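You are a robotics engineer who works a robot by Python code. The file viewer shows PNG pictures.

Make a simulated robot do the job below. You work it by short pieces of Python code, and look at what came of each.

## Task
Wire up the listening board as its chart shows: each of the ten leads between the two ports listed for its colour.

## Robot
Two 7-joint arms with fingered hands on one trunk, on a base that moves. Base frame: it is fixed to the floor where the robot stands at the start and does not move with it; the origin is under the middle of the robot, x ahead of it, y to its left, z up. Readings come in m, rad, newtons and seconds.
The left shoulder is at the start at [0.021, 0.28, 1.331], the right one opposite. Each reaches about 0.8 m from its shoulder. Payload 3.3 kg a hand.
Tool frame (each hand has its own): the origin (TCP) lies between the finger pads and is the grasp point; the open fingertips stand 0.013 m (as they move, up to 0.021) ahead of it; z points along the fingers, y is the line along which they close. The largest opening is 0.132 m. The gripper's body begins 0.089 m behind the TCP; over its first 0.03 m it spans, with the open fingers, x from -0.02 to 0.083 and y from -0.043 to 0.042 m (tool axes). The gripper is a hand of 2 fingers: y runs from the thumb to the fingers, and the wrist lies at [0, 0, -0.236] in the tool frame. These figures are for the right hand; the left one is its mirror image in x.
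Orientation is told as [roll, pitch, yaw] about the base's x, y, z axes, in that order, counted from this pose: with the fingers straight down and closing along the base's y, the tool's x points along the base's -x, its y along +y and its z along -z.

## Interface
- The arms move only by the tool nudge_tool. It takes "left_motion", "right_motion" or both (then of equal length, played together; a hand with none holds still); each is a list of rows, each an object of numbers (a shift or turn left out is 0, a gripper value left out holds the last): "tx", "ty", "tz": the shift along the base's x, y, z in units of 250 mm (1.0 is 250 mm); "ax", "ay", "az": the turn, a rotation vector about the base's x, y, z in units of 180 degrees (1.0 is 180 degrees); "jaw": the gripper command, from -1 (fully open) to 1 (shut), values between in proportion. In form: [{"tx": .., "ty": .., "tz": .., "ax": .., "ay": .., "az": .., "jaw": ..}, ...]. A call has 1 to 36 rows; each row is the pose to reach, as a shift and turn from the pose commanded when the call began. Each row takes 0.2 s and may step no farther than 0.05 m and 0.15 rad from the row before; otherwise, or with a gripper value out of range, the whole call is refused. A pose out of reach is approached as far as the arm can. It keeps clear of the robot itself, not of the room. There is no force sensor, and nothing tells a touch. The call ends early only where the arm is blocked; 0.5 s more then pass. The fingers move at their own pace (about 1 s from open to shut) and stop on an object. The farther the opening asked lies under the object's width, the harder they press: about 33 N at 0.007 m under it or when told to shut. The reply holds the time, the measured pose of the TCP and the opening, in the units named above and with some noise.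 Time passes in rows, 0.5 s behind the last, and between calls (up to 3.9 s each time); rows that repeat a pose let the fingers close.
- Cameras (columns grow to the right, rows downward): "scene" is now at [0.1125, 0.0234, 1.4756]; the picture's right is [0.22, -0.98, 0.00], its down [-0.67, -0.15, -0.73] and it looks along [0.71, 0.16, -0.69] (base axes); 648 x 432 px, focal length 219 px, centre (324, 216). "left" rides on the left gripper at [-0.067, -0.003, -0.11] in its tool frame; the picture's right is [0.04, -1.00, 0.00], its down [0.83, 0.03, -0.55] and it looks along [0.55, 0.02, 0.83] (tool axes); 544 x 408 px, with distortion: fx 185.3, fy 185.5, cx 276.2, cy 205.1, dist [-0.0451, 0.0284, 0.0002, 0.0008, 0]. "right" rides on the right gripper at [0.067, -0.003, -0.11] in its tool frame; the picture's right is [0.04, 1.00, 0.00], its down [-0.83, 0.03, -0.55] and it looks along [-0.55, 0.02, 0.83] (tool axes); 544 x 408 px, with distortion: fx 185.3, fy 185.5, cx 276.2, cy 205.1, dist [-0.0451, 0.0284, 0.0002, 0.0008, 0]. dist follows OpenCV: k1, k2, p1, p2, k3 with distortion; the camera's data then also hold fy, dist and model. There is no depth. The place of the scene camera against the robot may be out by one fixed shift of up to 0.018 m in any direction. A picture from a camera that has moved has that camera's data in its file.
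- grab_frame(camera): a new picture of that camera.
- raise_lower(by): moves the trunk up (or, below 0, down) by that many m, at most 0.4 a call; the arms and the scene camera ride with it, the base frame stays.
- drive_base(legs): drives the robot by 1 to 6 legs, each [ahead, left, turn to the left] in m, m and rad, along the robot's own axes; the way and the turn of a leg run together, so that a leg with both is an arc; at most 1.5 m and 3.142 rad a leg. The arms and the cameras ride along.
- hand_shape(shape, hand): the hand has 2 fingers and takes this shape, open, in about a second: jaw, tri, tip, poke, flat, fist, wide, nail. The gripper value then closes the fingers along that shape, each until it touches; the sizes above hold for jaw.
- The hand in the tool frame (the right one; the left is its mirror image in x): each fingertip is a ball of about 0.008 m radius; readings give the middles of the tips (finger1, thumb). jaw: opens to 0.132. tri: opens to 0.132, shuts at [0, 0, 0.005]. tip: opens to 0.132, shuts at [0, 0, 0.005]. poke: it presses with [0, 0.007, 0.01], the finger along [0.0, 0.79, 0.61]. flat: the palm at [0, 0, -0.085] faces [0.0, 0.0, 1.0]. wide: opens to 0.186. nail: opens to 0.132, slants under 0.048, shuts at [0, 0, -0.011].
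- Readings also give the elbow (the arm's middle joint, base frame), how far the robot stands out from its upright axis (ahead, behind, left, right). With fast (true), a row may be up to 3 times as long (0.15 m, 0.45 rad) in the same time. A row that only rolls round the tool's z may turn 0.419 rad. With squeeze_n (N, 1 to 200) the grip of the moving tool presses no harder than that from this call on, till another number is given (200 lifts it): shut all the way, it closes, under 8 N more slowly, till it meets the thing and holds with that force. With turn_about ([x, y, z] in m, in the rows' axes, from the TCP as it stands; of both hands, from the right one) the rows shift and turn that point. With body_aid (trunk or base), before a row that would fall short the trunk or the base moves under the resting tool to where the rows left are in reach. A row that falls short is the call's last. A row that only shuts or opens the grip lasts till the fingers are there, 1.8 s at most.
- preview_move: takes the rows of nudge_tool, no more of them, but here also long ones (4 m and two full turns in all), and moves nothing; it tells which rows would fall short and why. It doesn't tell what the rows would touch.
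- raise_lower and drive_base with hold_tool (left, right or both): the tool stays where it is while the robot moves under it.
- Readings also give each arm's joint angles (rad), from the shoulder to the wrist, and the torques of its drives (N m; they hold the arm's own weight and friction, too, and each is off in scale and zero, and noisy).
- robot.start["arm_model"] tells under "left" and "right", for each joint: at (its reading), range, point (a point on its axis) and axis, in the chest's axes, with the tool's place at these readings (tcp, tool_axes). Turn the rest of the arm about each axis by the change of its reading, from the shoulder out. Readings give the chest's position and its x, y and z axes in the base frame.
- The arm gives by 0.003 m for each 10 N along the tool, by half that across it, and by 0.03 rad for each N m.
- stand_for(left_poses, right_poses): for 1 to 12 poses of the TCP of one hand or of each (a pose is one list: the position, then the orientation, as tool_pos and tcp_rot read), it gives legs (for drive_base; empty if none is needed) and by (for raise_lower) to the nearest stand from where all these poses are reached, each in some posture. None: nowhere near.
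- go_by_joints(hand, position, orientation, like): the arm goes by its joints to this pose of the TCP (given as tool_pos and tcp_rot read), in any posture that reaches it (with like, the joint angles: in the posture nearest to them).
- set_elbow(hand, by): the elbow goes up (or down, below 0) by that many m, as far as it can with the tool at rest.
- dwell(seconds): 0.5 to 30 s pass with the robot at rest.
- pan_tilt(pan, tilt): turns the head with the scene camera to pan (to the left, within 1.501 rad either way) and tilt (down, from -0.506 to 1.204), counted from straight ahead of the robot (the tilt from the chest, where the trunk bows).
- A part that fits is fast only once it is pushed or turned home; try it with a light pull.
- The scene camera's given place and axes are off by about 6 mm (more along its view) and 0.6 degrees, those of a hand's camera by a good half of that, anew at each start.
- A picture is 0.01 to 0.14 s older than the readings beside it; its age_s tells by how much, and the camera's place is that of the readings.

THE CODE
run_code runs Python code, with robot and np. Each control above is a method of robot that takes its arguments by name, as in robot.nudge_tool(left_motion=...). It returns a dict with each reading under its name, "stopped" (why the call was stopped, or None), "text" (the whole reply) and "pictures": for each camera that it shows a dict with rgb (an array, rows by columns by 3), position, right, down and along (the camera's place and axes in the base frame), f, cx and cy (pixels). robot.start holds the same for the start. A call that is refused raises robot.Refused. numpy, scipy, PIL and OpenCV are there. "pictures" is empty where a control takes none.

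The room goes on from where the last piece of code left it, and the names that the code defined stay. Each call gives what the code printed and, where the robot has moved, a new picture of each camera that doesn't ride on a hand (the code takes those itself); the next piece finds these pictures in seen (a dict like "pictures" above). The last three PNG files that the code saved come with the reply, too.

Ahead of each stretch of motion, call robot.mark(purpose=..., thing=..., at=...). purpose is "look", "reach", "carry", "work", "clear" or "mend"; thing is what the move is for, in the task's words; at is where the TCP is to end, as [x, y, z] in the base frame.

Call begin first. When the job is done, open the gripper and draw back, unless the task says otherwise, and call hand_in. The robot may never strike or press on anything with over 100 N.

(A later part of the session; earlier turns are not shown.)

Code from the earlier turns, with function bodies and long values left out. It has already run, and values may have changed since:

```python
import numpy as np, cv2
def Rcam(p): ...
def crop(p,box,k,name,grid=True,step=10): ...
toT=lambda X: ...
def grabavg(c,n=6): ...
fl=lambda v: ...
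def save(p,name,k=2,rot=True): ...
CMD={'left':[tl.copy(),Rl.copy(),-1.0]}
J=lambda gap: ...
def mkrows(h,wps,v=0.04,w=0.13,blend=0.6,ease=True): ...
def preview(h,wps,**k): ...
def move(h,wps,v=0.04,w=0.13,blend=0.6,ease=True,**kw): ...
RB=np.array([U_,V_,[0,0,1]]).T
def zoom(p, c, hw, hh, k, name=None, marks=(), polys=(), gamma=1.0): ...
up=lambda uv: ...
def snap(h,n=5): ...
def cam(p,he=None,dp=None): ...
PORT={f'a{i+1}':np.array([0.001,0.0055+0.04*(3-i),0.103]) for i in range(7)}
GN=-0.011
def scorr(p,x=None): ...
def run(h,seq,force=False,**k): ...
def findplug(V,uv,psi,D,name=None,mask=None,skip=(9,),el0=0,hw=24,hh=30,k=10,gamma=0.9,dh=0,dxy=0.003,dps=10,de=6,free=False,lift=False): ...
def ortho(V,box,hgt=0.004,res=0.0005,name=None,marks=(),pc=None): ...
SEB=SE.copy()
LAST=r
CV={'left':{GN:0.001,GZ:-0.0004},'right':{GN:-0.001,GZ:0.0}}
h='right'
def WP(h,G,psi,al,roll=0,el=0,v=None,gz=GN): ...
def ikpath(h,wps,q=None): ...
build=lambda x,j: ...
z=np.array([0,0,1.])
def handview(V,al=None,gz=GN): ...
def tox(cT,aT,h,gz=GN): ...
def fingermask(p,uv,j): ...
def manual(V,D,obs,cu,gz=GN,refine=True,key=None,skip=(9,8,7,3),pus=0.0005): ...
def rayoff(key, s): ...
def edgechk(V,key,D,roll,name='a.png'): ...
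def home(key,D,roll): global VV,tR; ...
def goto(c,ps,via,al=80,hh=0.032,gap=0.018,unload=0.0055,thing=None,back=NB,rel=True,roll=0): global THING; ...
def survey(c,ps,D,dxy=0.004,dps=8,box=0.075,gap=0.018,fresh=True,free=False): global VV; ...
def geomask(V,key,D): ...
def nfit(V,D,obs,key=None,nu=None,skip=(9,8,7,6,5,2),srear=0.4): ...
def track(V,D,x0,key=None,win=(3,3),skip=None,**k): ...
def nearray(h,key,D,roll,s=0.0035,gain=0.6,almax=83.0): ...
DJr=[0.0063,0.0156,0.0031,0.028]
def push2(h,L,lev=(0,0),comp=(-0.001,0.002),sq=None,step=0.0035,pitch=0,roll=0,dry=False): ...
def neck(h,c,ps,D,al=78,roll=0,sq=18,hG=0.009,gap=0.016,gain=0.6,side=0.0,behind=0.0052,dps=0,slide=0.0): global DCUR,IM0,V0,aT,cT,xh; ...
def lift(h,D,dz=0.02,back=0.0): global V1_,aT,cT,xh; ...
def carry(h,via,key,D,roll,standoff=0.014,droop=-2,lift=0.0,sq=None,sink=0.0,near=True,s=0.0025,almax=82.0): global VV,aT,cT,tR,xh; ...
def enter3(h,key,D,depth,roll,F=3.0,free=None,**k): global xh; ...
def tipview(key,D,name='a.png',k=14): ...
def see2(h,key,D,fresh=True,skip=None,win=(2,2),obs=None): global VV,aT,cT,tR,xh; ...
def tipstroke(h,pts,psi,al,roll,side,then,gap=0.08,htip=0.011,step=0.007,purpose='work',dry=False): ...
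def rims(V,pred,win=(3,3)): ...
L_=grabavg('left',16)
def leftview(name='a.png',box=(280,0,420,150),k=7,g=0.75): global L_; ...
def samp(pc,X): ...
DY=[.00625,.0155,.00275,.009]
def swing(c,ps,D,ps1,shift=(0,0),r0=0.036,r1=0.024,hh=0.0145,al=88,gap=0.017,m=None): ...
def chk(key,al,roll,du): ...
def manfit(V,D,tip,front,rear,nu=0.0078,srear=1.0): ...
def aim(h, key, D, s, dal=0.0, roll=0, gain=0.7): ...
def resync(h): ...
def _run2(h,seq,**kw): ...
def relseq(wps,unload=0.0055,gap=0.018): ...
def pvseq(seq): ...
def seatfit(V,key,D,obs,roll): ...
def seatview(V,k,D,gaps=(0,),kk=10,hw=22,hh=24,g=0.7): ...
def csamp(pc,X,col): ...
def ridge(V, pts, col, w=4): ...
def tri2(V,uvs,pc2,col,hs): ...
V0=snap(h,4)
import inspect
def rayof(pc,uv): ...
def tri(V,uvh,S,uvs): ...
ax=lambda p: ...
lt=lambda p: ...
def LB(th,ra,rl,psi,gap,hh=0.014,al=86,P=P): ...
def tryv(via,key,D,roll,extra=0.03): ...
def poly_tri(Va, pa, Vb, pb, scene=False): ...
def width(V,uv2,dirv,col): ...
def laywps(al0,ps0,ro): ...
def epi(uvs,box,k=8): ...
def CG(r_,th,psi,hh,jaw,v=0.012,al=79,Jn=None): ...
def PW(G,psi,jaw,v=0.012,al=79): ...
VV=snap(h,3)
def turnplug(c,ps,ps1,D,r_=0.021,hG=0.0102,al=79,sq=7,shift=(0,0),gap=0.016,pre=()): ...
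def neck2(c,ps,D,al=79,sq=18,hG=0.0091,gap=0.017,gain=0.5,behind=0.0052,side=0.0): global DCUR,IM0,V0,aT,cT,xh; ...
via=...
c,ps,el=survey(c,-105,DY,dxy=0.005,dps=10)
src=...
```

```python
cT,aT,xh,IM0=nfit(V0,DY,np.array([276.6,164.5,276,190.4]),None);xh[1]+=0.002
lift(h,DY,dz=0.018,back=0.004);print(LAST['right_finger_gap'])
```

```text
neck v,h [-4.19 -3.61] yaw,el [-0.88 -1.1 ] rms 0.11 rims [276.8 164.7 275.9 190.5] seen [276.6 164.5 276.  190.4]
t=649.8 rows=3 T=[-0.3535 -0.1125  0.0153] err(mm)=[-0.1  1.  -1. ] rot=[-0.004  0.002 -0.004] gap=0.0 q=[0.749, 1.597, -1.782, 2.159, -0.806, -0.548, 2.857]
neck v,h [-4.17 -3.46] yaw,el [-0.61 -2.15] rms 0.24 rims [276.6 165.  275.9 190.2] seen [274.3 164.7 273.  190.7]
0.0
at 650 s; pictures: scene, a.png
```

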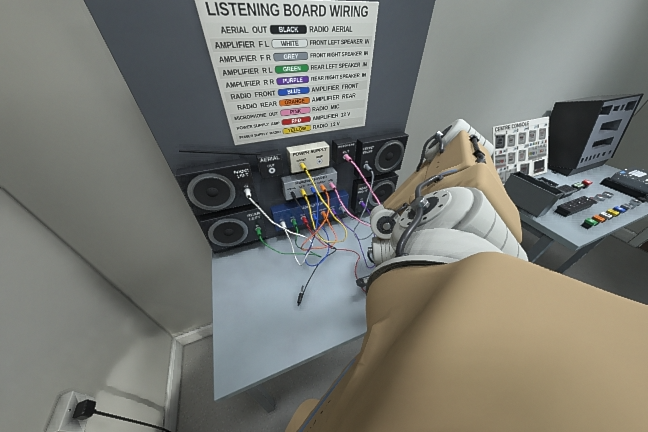

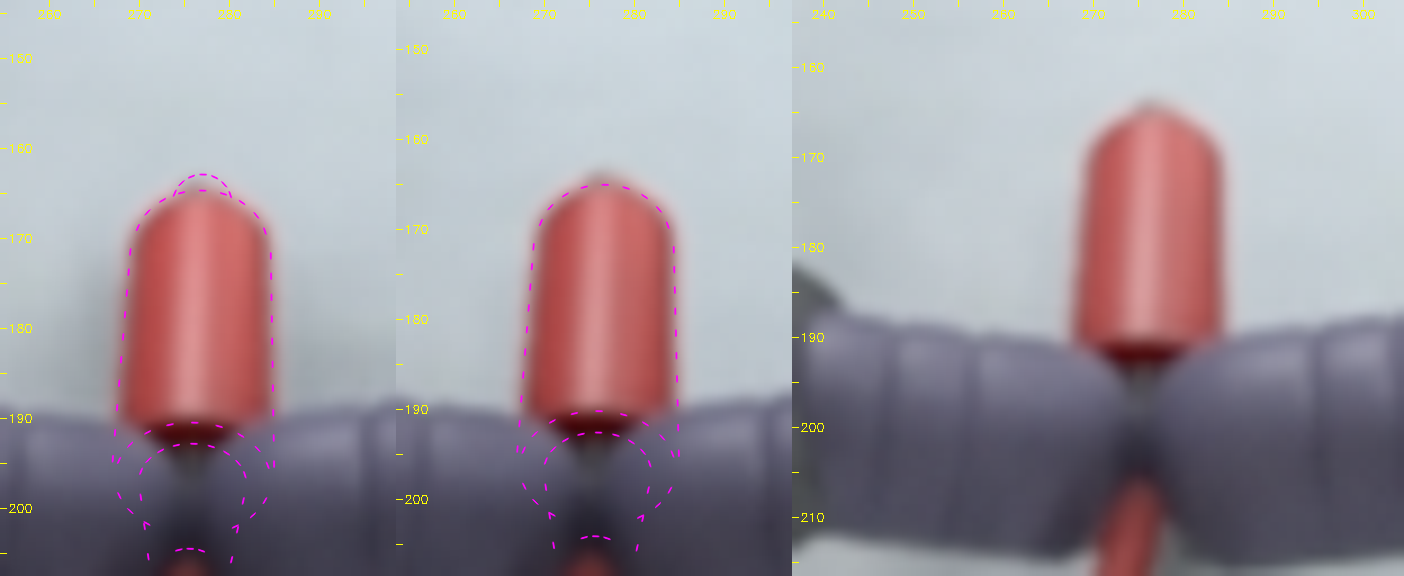

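```python
via=[WP(h,(-0.33,-0.075,0.085),-66,88,roll=9),WP(h,(-0.285,-0.06,0.20),-27,92,roll=15),WP(h,(-0.225,-0.05,0.29),-6,86,roll=15),WP(h,(-0.125,-0.03,0.328),0,80,roll=15,v=0.03)]
t=tryv(via,'psA',DY,15);print(t);assert 'every row' in t
carry(h,via,'psA',DY,15,lift=0,near=False,droop=0);print(LAST['right_finger_gap'])
```

```text
every row is in reach
t=655.2 rows=23 T=[-0.0592 -0.0186  0.323 ] err(mm)=[ 0.3  3.6 -0.8] rot=[ 0.002  0.004 -0.004] gap=0.0 q=[-0.014, 2.068, -0.178, 1.494, -1.007, 0.567, 0.846]
  psR fr=0.45 d=[0.22 0.39];  psA fr=0.55 d=[-0.08 -0.54];  aer fr=1.00 d=[0.47 0.1 ];
neck v,h [-4.79 -4.05] yaw,el [-0.34  2.33] rms 0.08 rims [277.3 163.5 276.8 191.3] seen [276.7 162.8 275.9 191.3]
tip-port mm (u,v,h) [-12.84  -0.35   8.23] yaw,el [-1.06  4.24] tilt 70.7
actual-cmd [ 1.21  2.84 -0.74]
0.0
at 655 s; pictures: scene, c.png, b.png
```

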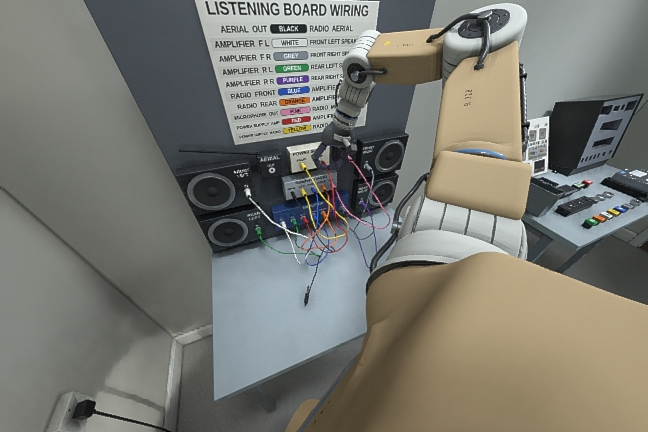

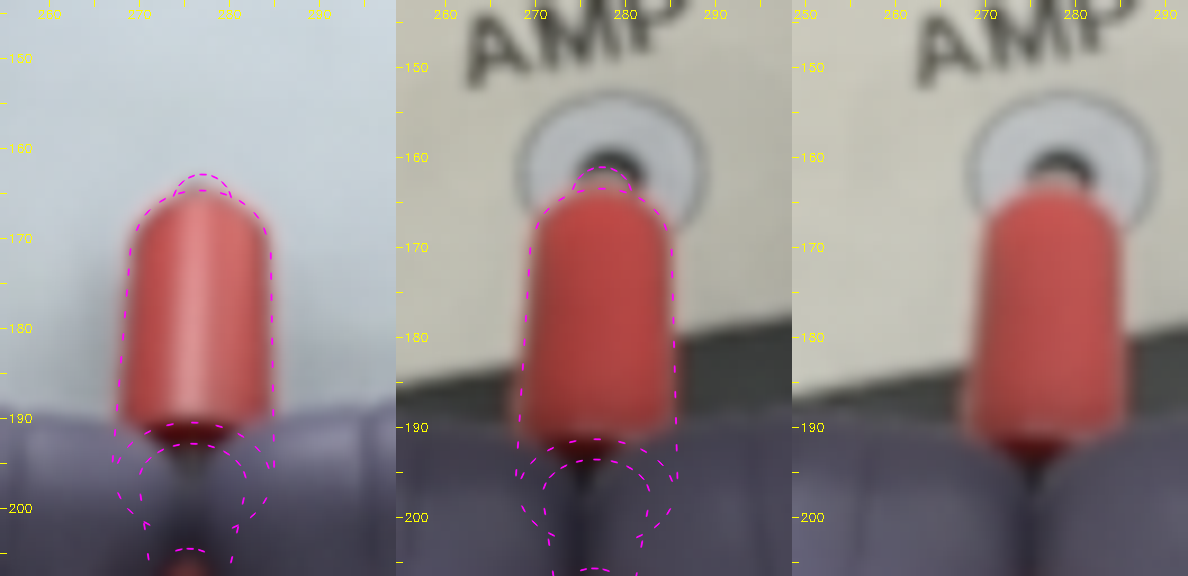

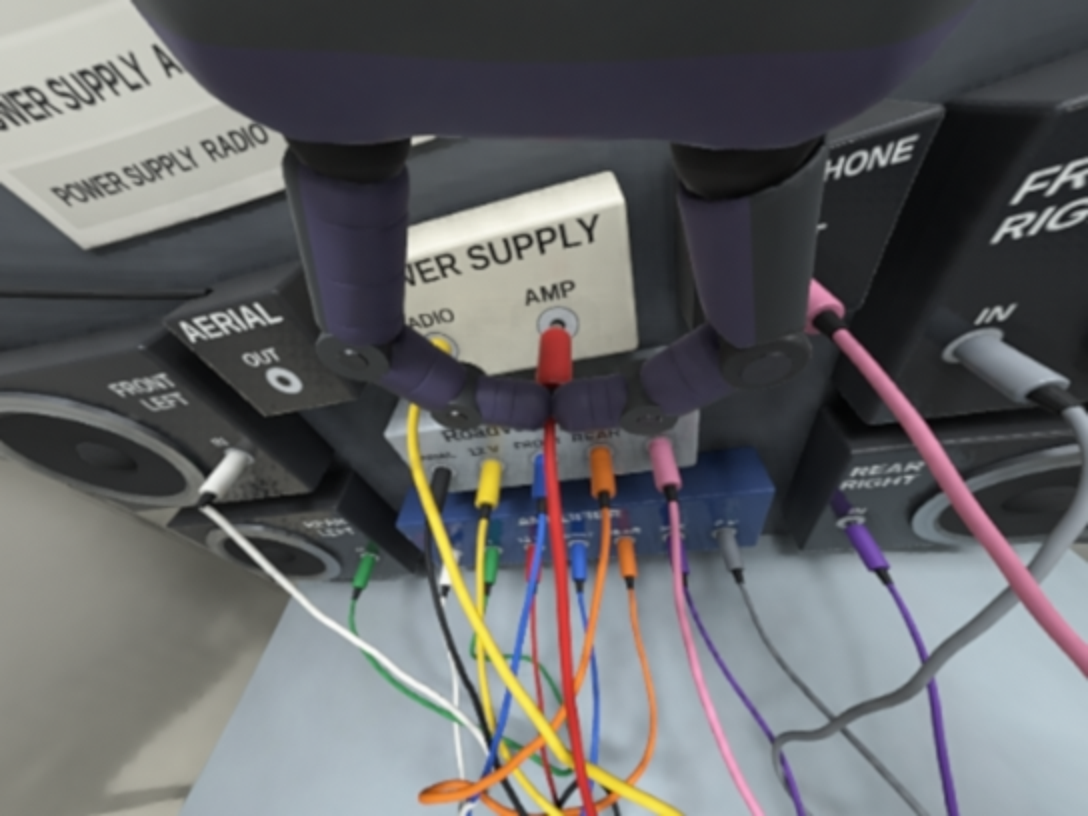

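```python
nearray(h,'psA',DY,15,s=0.003,almax=82,gain=0.6);print(LAST['right_finger_gap'],LAST['right_joint torques'])
```

```text
t=656.2 rows=2 T=[-0.0507 -0.0221  0.3233] err(mm)=[-1.   0.3  0.8] rot=[ 0.006 -0.003 -0.002] gap=0.0 q=[-0.208, 2.122, -0.117, 1.337, -0.977, 0.726, 0.798]
wrist u -0.082
  psA fr=0.55 d=[-0.34  0.01];  aer fr=1.00 d=[ 1.7  -0.57];
neck v,h [-4.75 -4.07] yaw,el [-0.47  3.2 ] rms 0.08 rims [277.3 163.1 276.7 191.4] seen [277.3 162.7 276.8 191.4]
tip-port mm (u,v,h) [-4.25 -1.99  5.12] yaw,el [-0.48  1.33] tilt 72.7
actual-cmd [-0.5   0.98 -0.13] tip ball px [277.4 164. ] hole px [276.7 164.1]
0.0 [9.66, 16.79, 4.08, -1.54, 0.29, 0.13, -0.05]
at 656 s; pictures: scene, a.png
```

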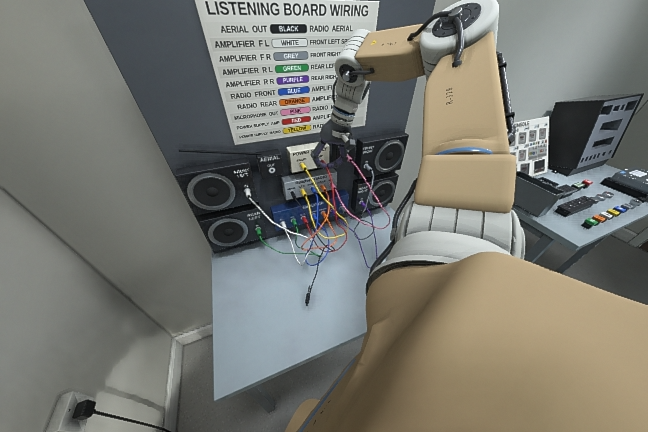

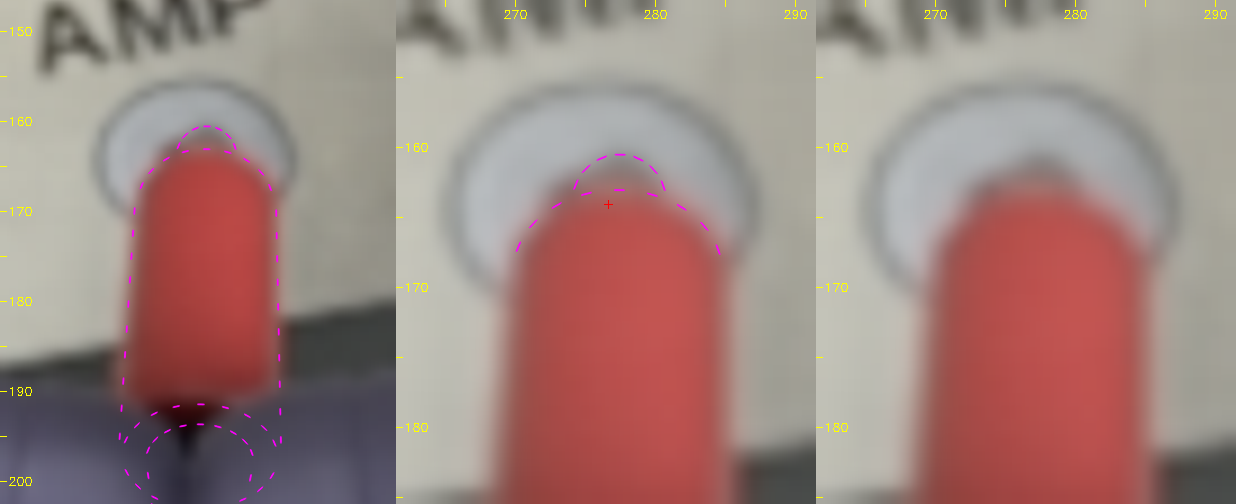

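```python
keepP=np.array(PORT['psA']);PORT['psA']=keepP+[0,0.0003,0]
r=enter3(h,'psA',DY,0.0058,15);PORT['psA']=keepP;see2(h,'psA',DY,win=(3,3));print(LAST['right_finger_gap'])
```

```text
t=657.7 rows=5 T=[-0.0436 -0.0205  0.3178] err(mm)=[-4.   0.1 -1.2] rot=[ 0.004 -0.    -0.002] gap=0.0 q=[-0.281, 2.128, -0.093, 1.286, -0.944, 0.749, 0.798]
[10.45, 19.03, 4.69, -3.3, 1.03, -0.96, -0.06]
  psA fr=0.62 d=[ 0.82 -1.4 ];  aer fr=1.00 d=[ 2.96 -1.38];
neck v,h [-4.43 -4.31] yaw,el [1.95 2.67] rms 0.07 rims [275.3 163.5 276.2 191.6] seen [277.2 163.5 276.7 191.6]
tip-port mm (u,v,h) [ 3.67  0.41 -0.01] yaw,el [2.01 1.35] tilt 72.8
actual-cmd [-2.58 -0.53 -1.66] tip ball px [275.1 164.5] hole px [275.4 165. ]
0.0
at 658 s; pictures: scene, a.png
```

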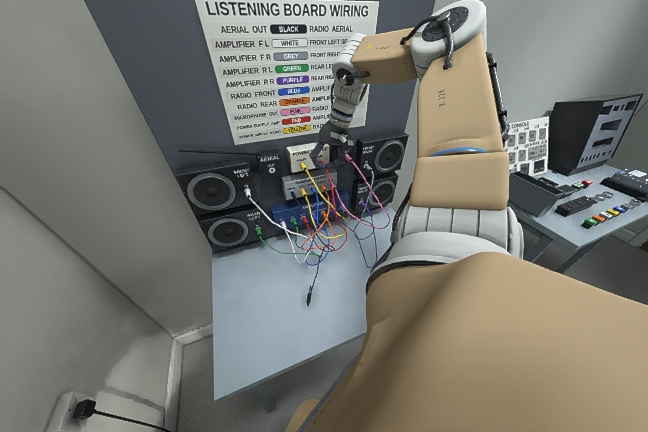

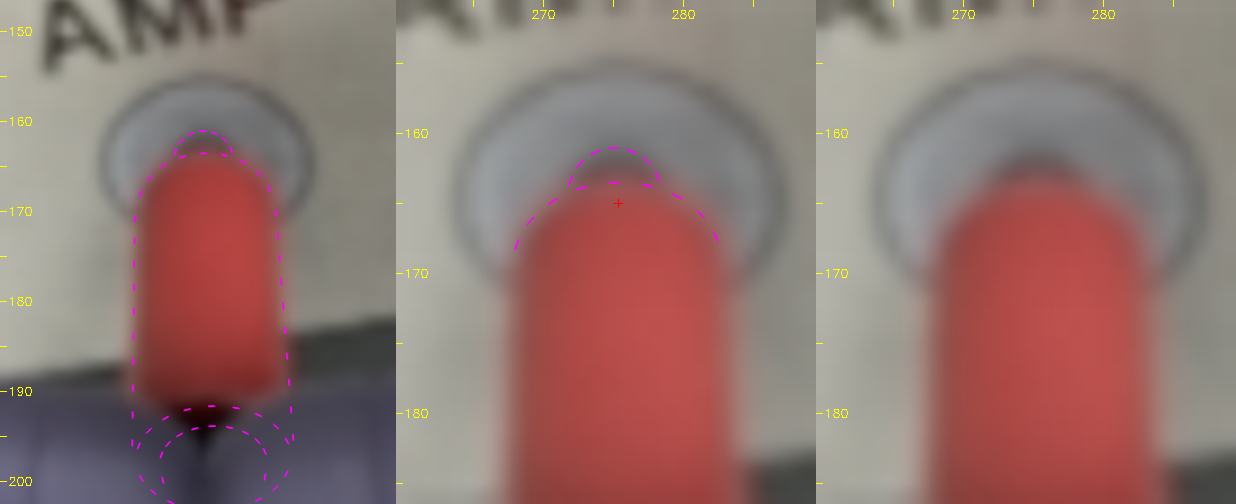

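```python
im=seatfit(VV,'psA',DY,np.array([275.4,163.5,276.1,191.6]),15)
DCUR=DY
r=push2(h,0.0108,lev=(0.0008,0.0006),comp=(-0.0008,0.0016),sq=24,pitch=0,roll=15);print(r['right_finger_gap']);home('psA',DY,15)
```

```text
gap mm 5.4 nose up deg 0.8 nose left 1.7 res [ 0.2 -0.  -0.   0. ]
shoulder in tool frame [-6.9 -4.3 -5.5]
t=660.9 rows=4 T=[-0.037  -0.0195  0.3194] err(mm)=[-8.2  1.  -1.8] rot=[ 0.002  0.011 -0.001] gap=0.0 q=[-0.37, 2.159, -0.072, 1.21, -0.918, 0.815, 0.791]
[15.58, 21.82, 6.56, -6.74, 2.77, -3.35, -0.25]
0.0
  psA fr=0.55 d=[ 0.81 -1.78];  aer fr=1.00 d=[ 2.79 -1.75];
actual-cmd [-7.16  0.03 -1.43]
home pred [276.72 165.96 276.12 194.21] seen [165.4 192.8] gap mm by front, rear rim [-0.7 -1.3]
at 661 s; pictures: scene, a.png
```

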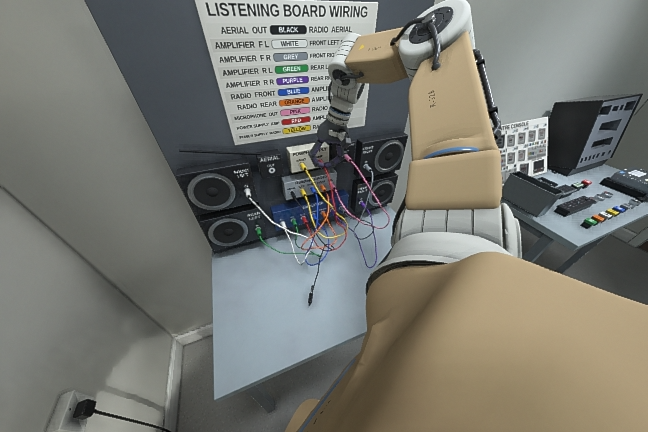

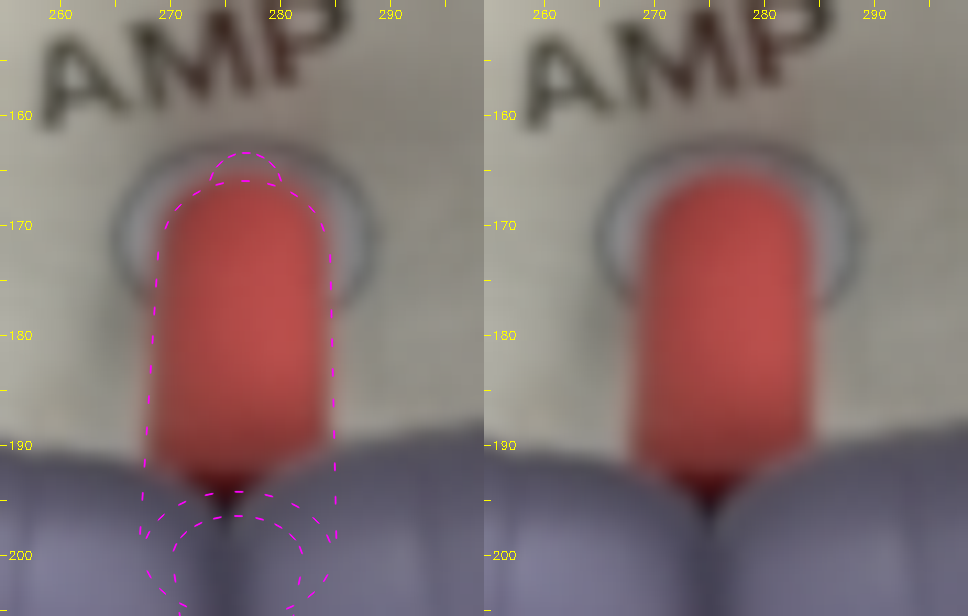

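```python
S=grabavg('scene',12);Sc=scorr(S,SEB);crop(S,(280,200,370,320),9,'b.png',grid=True,step=5);leftview('c.png',box=(300,0,440,130),k=8)
ortho(None,(-0.38,-0.1,-0.08,0.22),res=0.0004,name='a.png',pc=Sc)
```

```text
at 663 s; pictures: b.png, c.png, a.png
```

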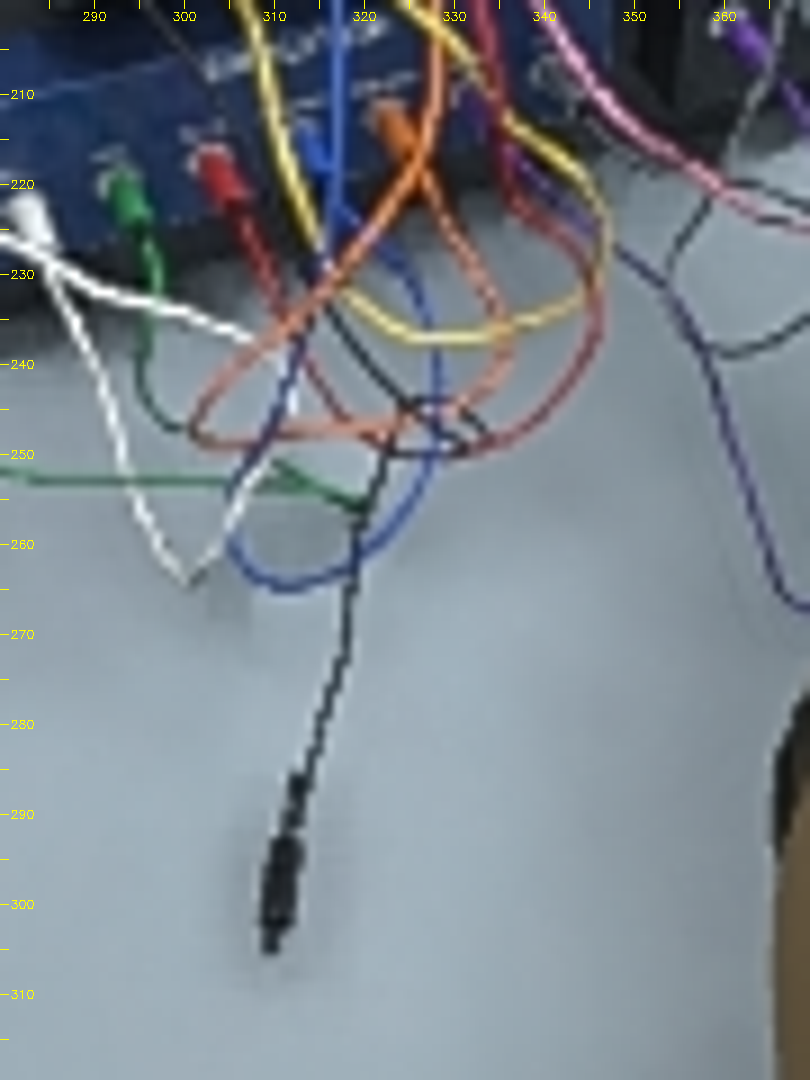

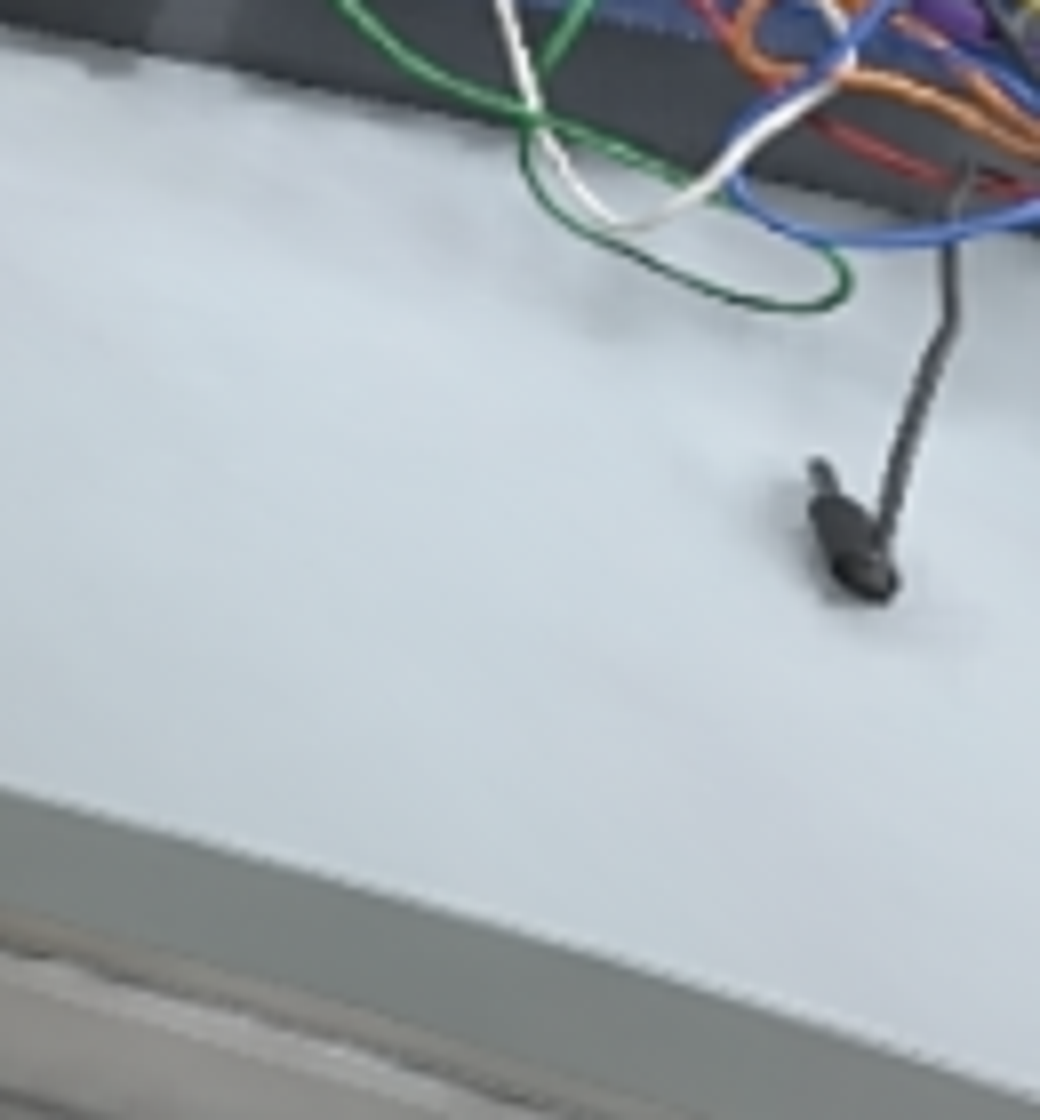

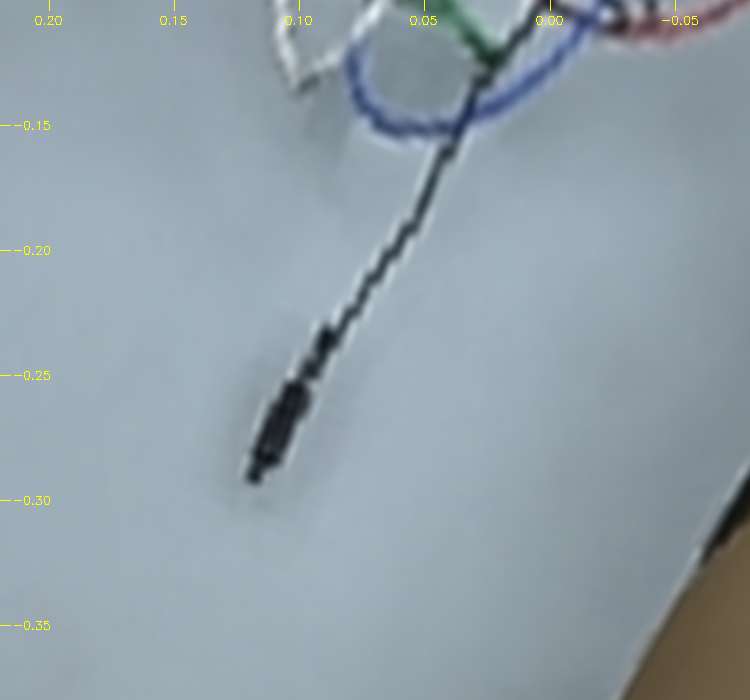

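```python
Lc=dict(L_);Lc['hand']='left'
def trip(pa,ua,pb,ub):
    def ry(pc,uv):
        xn=(np.array(uv,float)-[pc['cx'],pc['cy']])/pc['f'];x=xn.copy();d=pc.get('dist')
        if d is not None:
            for _ in range(20):r2=x@x;x=xn/(1+d[0]*r2+d[1]*r2**2)
        v=Rcam(pc)@np.r_[x,1];return pc['position'],v/np.linalg.norm(v)
    o1,d1=ry(pa,ua);o2,d2=ry(pb,ub);t=np.linalg.lstsq(np.stack([d1,-d2],1),o2-o1,rcond=None)[0];p1=o1+t[0]*d1;p2=o2+t[1]*d2
    return toT((p1+p2)/2).round(4),round(float(np.linalg.norm(p1-p2)),4)
l2=lambda X,Y:(300+Y/8-0.5,130-X/8-0.5)
print('joint',trip(L_,l2(880,590),Sc,(309.4,305)),'tip',trip(L_,l2(818,462),Sc,(312.7,286)),'kink',trip(L_,l2(952,318),Sc,(318,272)),'top',trip(L_,l2(965,180),Sc,(323.3,247)))
```

```text
joint (array([-0.2946,  0.1226,  0.0165]), 0.006) tip (array([-0.2361,  0.0934,  0.0164]), 0.0095) kink (array([-0.2232,  0.0687,  0.0635]), 0.008) top (array([-0.1515,  0.0208,  0.085 ]), 0.0038)
at 663 s; pictures: none, as the robot has not moved
```

```python
wps=[WP(h,(-0.16,-0.02,0.355),2,76,roll=15),WP(h,(-0.27,0.0,0.265),35,86,roll=14),WP(h,(-0.29,0.045,0.115),82,80,roll=4,v=0.035)]
wps=[(w[0],w[1],J(0.02))+w[3:] for w in wps]
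ikpath(h,wps+[WP(h,(-0.26,0.096,0.06),145,88),WP(h,(-0.26,0.096,0.03),145,88),WP(h,(-0.34,0.12,0.13),145,80),WP(h,(-0.27,0.07,0.03),145,80)]);seq=relseq(wps,0.0072,gap=0.015);assert pvseq(seq)
robot.mark(purpose='clear',thing='red lead',at=fl(wps[-1][0]))
r=run(h,seq);THING='black lead'
V=snap(h,4);save(V,'a.png',2);S=grabavg('scene',6);Sc=scorr(S,SEB);crop(S,(270,140,400,310),6,'b.png',grid=True)
```

```text
[-0.157 -0.017  0.345] [ 0.54  2.18 -0.51  2.01 -1.02  0.47  1.06] margin 0.38 elbow [-0.41 -0.2   0.63]
[-0.271  0.003  0.254] [ 0.53  2.1  -0.68  2.27 -0.99  0.45  0.62] margin 0.25 elbow [-0.39 -0.21  0.61]
[-0.29   0.047  0.104] [ 0.34  1.6  -0.78  2.25 -1.02 -0.16 -0.15] margin 0.27 elbow [-0.32 -0.19  0.48]
[-0.26   0.096  0.049] [ 1.02  1.17 -1.43  1.94 -1.26 -0.3  -1.13] margin 0.21 elbow [-0.27 -0.1   0.42]
[-0.26   0.096  0.019] [ 1.08  1.14 -1.63  1.86 -1.1  -0.31 -1.18] margin 0.37 elbow [-0.27 -0.09  0.41]
[-0.342  0.121  0.119] [ 1.58  1.21 -1.92  2.34 -1.18 -0.13 -0.75] margin 0.17 elbow [-0.26 -0.1   0.48]
[-0.272  0.071  0.019] [ 1.36  1.24 -2.06  1.85 -0.85 -0.08 -1.29] margin 0.51 elbow [-0.27 -0.11  0.45]
21 every row is in reach
t=667.9 rows=21 T=[-0.2889  0.0494  0.1047] err(mm)=[1.6 2.4 0.5] rot=[0.002 0.006 0.001] gap=0.0191 q=[0.459, 1.604, -0.894, 2.258, -1.025, -0.164, -0.14]
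at 668 s; pictures: scene, a.png, b.png
```

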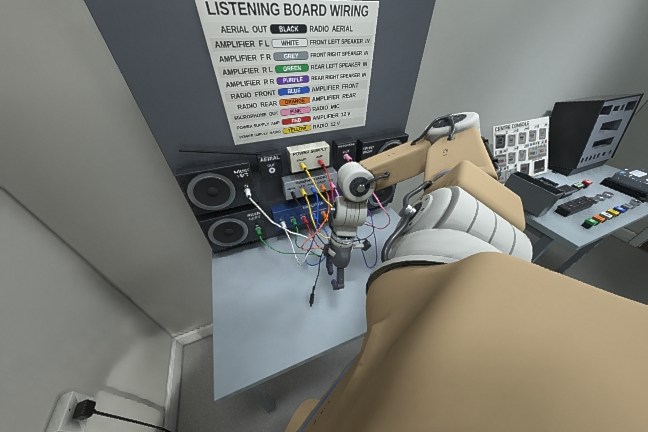

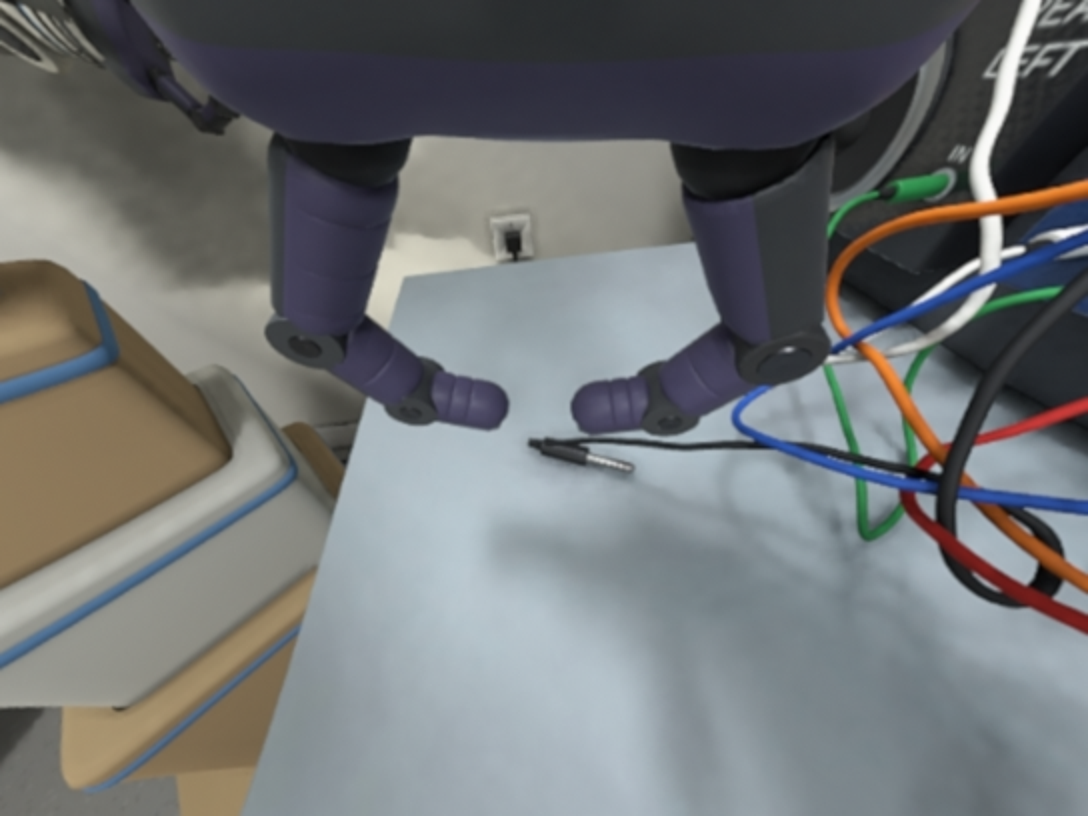

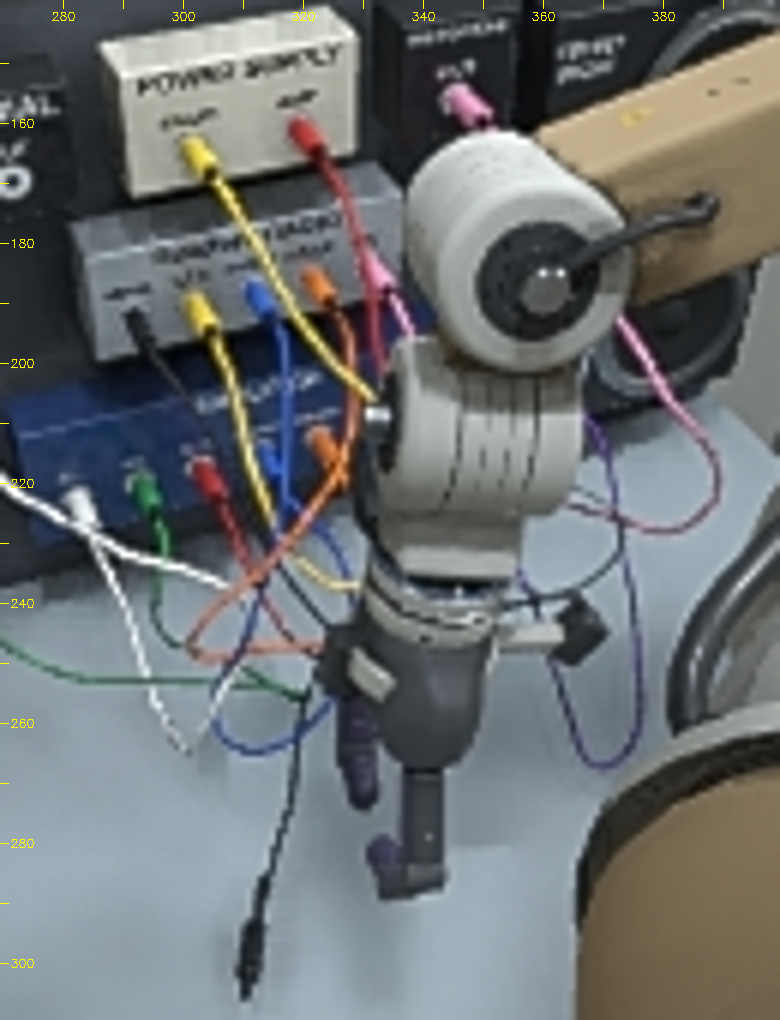

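```python
zoom(V,(480,255),62,65,8,name='a.png',gamma=0.75)
pts=ridge(V,[(548,442),(580,440),(620,442),(660,446),(700,446),(730,444),(790,445),(850,456),(900,468)],None,w=3)
X=tri2(V,pts,Sc,None,np.linspace(-0.004,0.09,95));print(X[::2].round(4))
c,ps,el,im=findplug(V,(282,226),-25,DJr,mask=fingermask,skip=(9,8),dxy=0.005,dps=8,de=3,k=12,hw=40,hh=20,name='b.png')
print('turn',tri(V,(505,300),S,(331,249)),toT(cam(V)['position']))
```

```text
[[-0.2828  0.1117  0.0104]
 [-0.2698  0.1053  0.0159]
 [-0.2575  0.0949  0.0305]
 [-0.247   0.0804  0.0453]
 [-0.2379  0.0691  0.0563]
 [-0.235   0.0517  0.0759]
 [-0.2258  0.0483  0.0787]
 [-0.2158  0.0498  0.0753]
 [-0.1957  0.0557  0.0635]
 [-0.1912  0.043   0.0784]
 [-0.1753  0.0398  0.0757]
 [-0.1617  0.0356  0.0726]]
plug [-0.273   0.1072  0.0068] psi,el [-24.4   0. ] [] rms 0.42 score 38.9
turn (array([-0.146 , -0.0118,  0.0604]), 0.0042) [-0.2924 -0.0361  0.2014]
at 668 s; pictures: a.png, b.png
```

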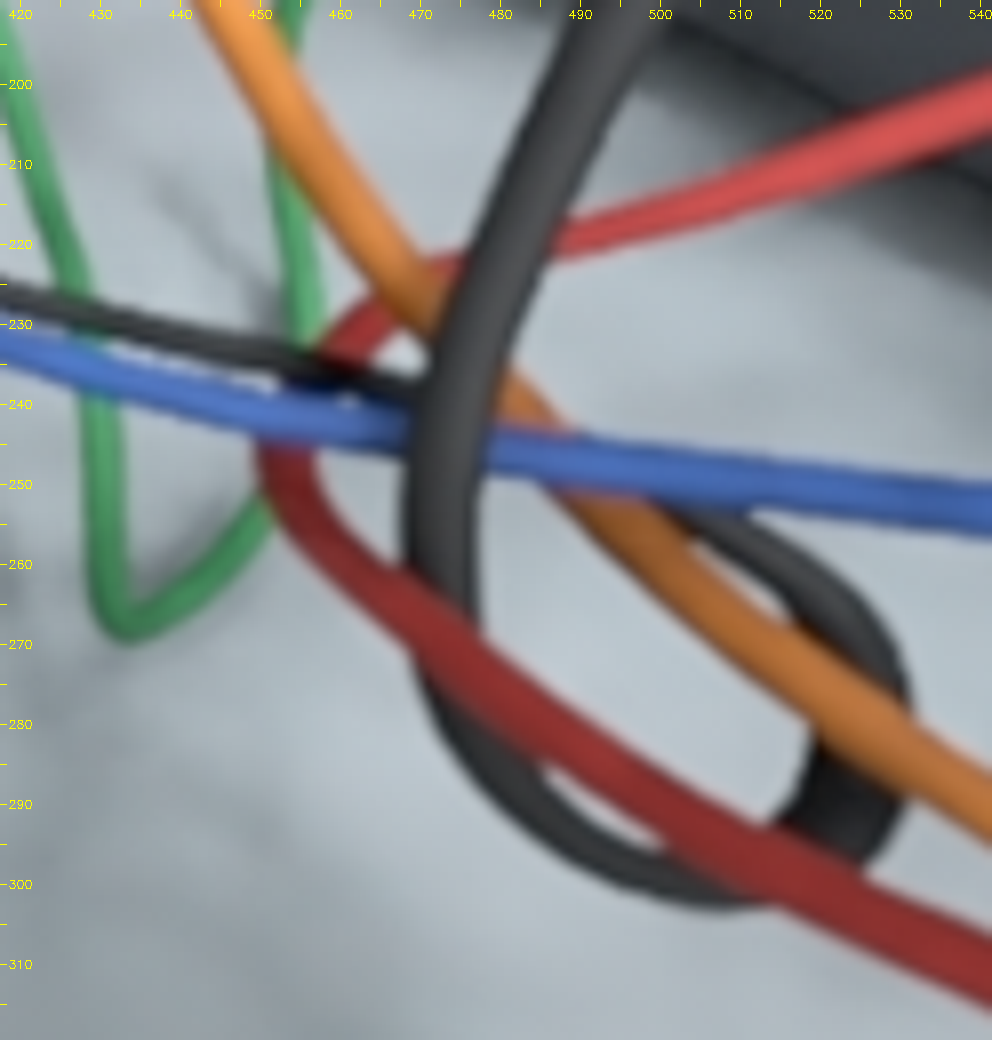

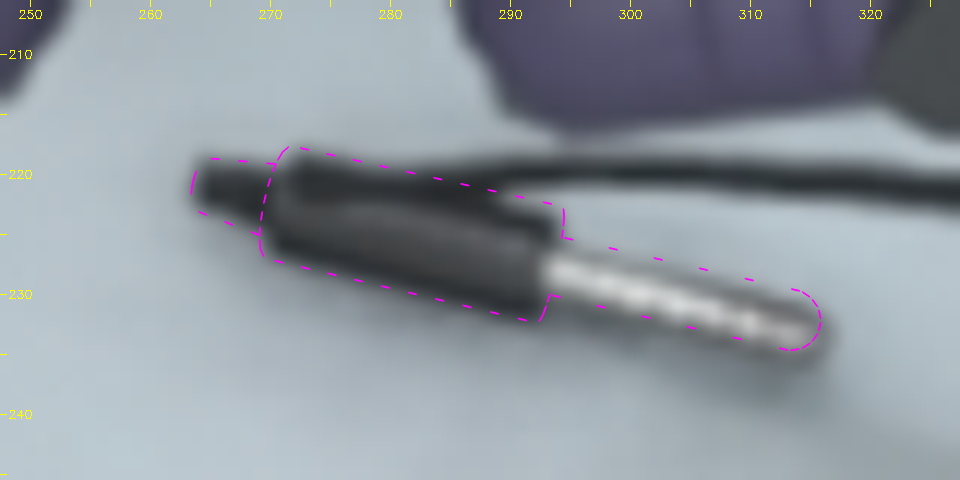

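```python
Gp=np.array([-0.2575,0.095,0.030])
wps=[WP(h,(-0.272,0.085,0.095),120,85,v=0.03),WP(h,Gp+[0,0,0.028]-0.004*ax(145),145,88,v=0.02)]
pv=preview(h,wps);assert 'every row' in pv['text'],pv['text']
robot.mark(purpose='reach',thing='black lead',at=fl(wps[-1][0]));r=move(h,wps)
V2=snap(h,4);save(V2,'a.png',2);zoom(V2,(271,225),40,50,9,name='b.png',gamma=0.7)
```

```text
t=670.5 rows=11 T=[-0.2542  0.0929  0.0448] err(mm)=[ 0.3  0.  -2.2] rot=[-0.003  0.003  0.004] gap=0.0191 q=[0.841, 1.171, -1.203, 1.922, -1.332, -0.337, -1.18]
at 670 s; pictures: scene, a.png, b.png
```

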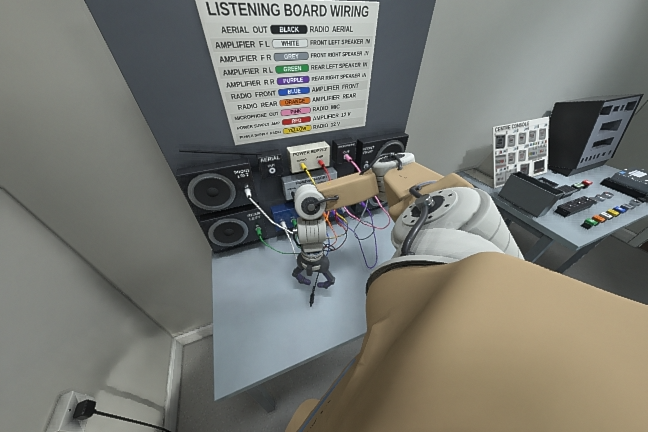

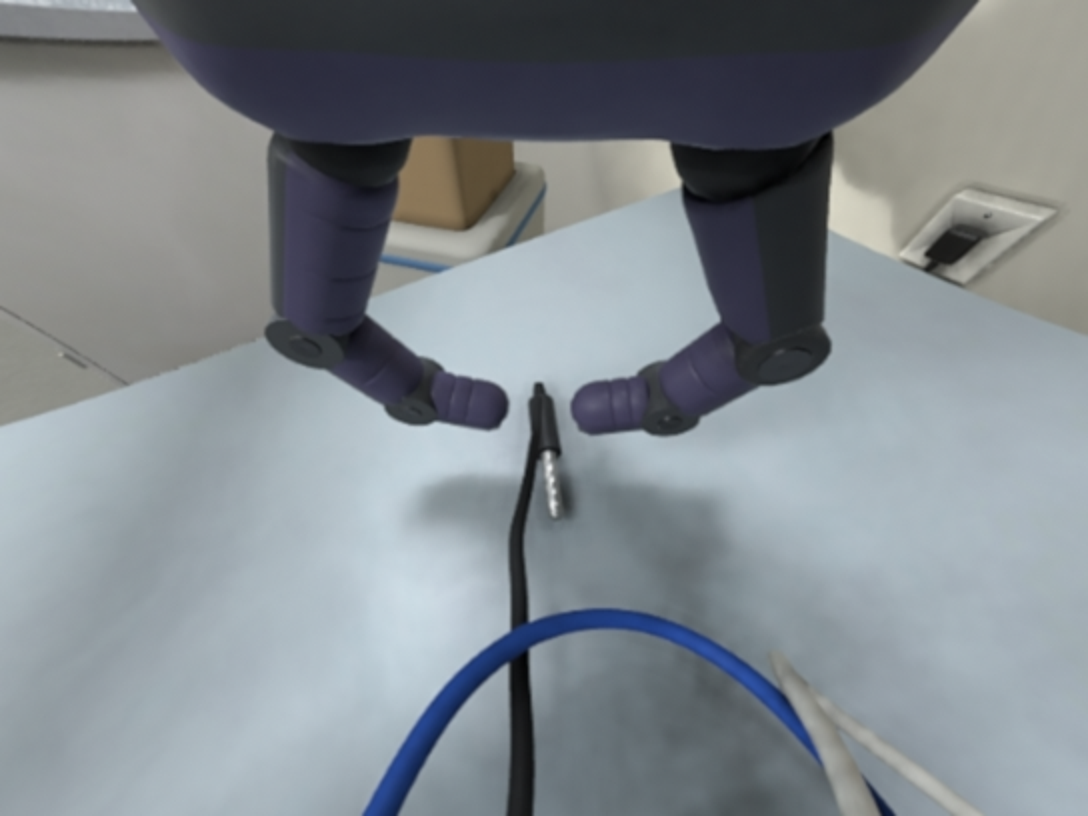

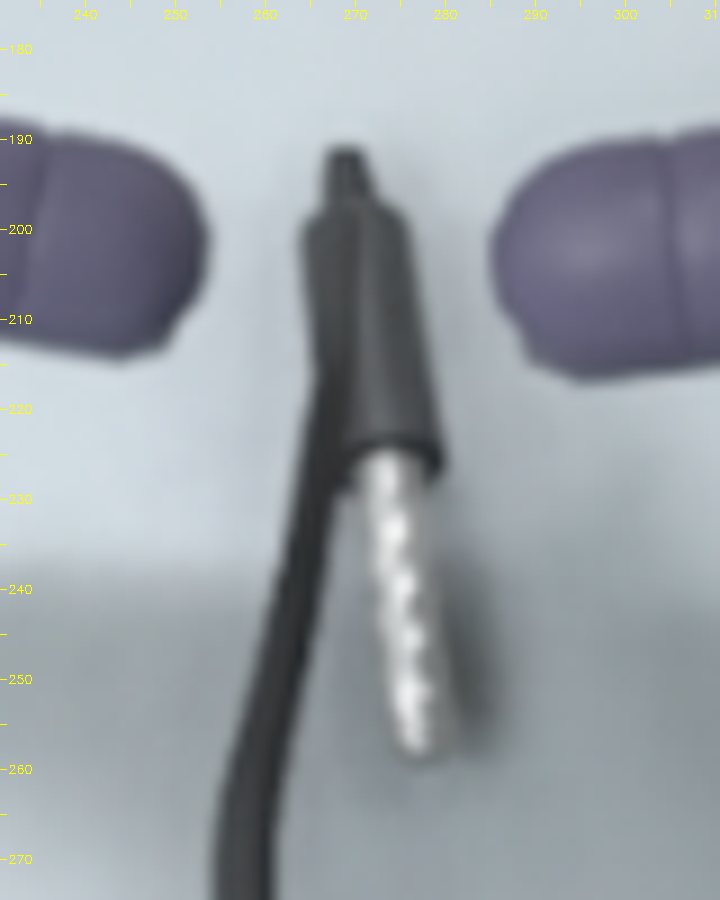

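```python
p2=[(537,410),(535,440),(531,460),(527,480),(523,500),(518,520),(516,540),(518,580),(520,620),(520,700),(520,800)]
p2r=[(537,410),(535,440)]+[(up(x)+.25)*2 for x in ridge(V2,[(530,466),(523,500),(516,540),(519,600)],None,w=5)]+[(520,700),(520,800)]
p1=[tuple(np.round((up(x)+.25)*2,1).tolist()) for x in ridge(V,[(582,440),(620,442),(660,446),(700,446),(730,444)],None,w=3)]
poly_tri(V,p1[::2],V2,p2r)
```

```text
(582.0, 440.8) [[-0.2636, 0.0974, 0.0273]]
(607.4, 440.2) [[-0.2511, 0.0888, 0.0363]]
(633.5, 441.8) [[-0.2398, 0.08, 0.0438]]
(660.0, 444.5) [[-0.2295, 0.0714, 0.0505]]
(686.7, 446.7) [[-0.2201, 0.064, 0.0564]]
(710.0, 445.4) [[-0.2118, 0.0598, 0.0612]]
at 670 s; pictures: none, as the robot has not moved
```

```python
Gp=np.array([-0.2636,0.0974,0.0273+0.0028]);w=WP(h,Gp-CV[h][GN]*lt(146),146,88);err=V2['tool'][0]-CMD[h][0];print((RB.T@err*1e3).round(2));pg=w[0]-0.6*err
seq=mkrows(h,[(pg+0.01*z,w[1],J(0.016),0.012)],ease=False)+[(pg+0.002*z,w[1],J(0.014)),(pg,w[1],J(0.014)),(pg,w[1],1.0)]
assert pvseq(seq);robot.mark(purpose='reach',thing='black lead',at=fl(pg));r=run(h,seq,squeeze_n=14);print(r['right_joint torques'])
V4=snap(h,3);save(V4,'a.png',2);zoom(V4,(271,195),34,32,9,gamma=0.6,name='b.png')
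```

```text
[ 0.48 -0.18 -1.94]
5 every row is in reach
t=672.8 rows=5 T=[-0.266   0.0975  0.02  ] err(mm)=[-1.2  0.6 -0.3] rot=[-0.006  0.003  0.006] gap=0.0002 q=[0.785, 1.124, -1.23, 1.885, -1.265, -0.393, -1.216]
[11.08, 9.39, 4.52, 2.2, 0.03, 0.19, -0.08]
at 673 s; pictures: scene, a.png, b.png
```

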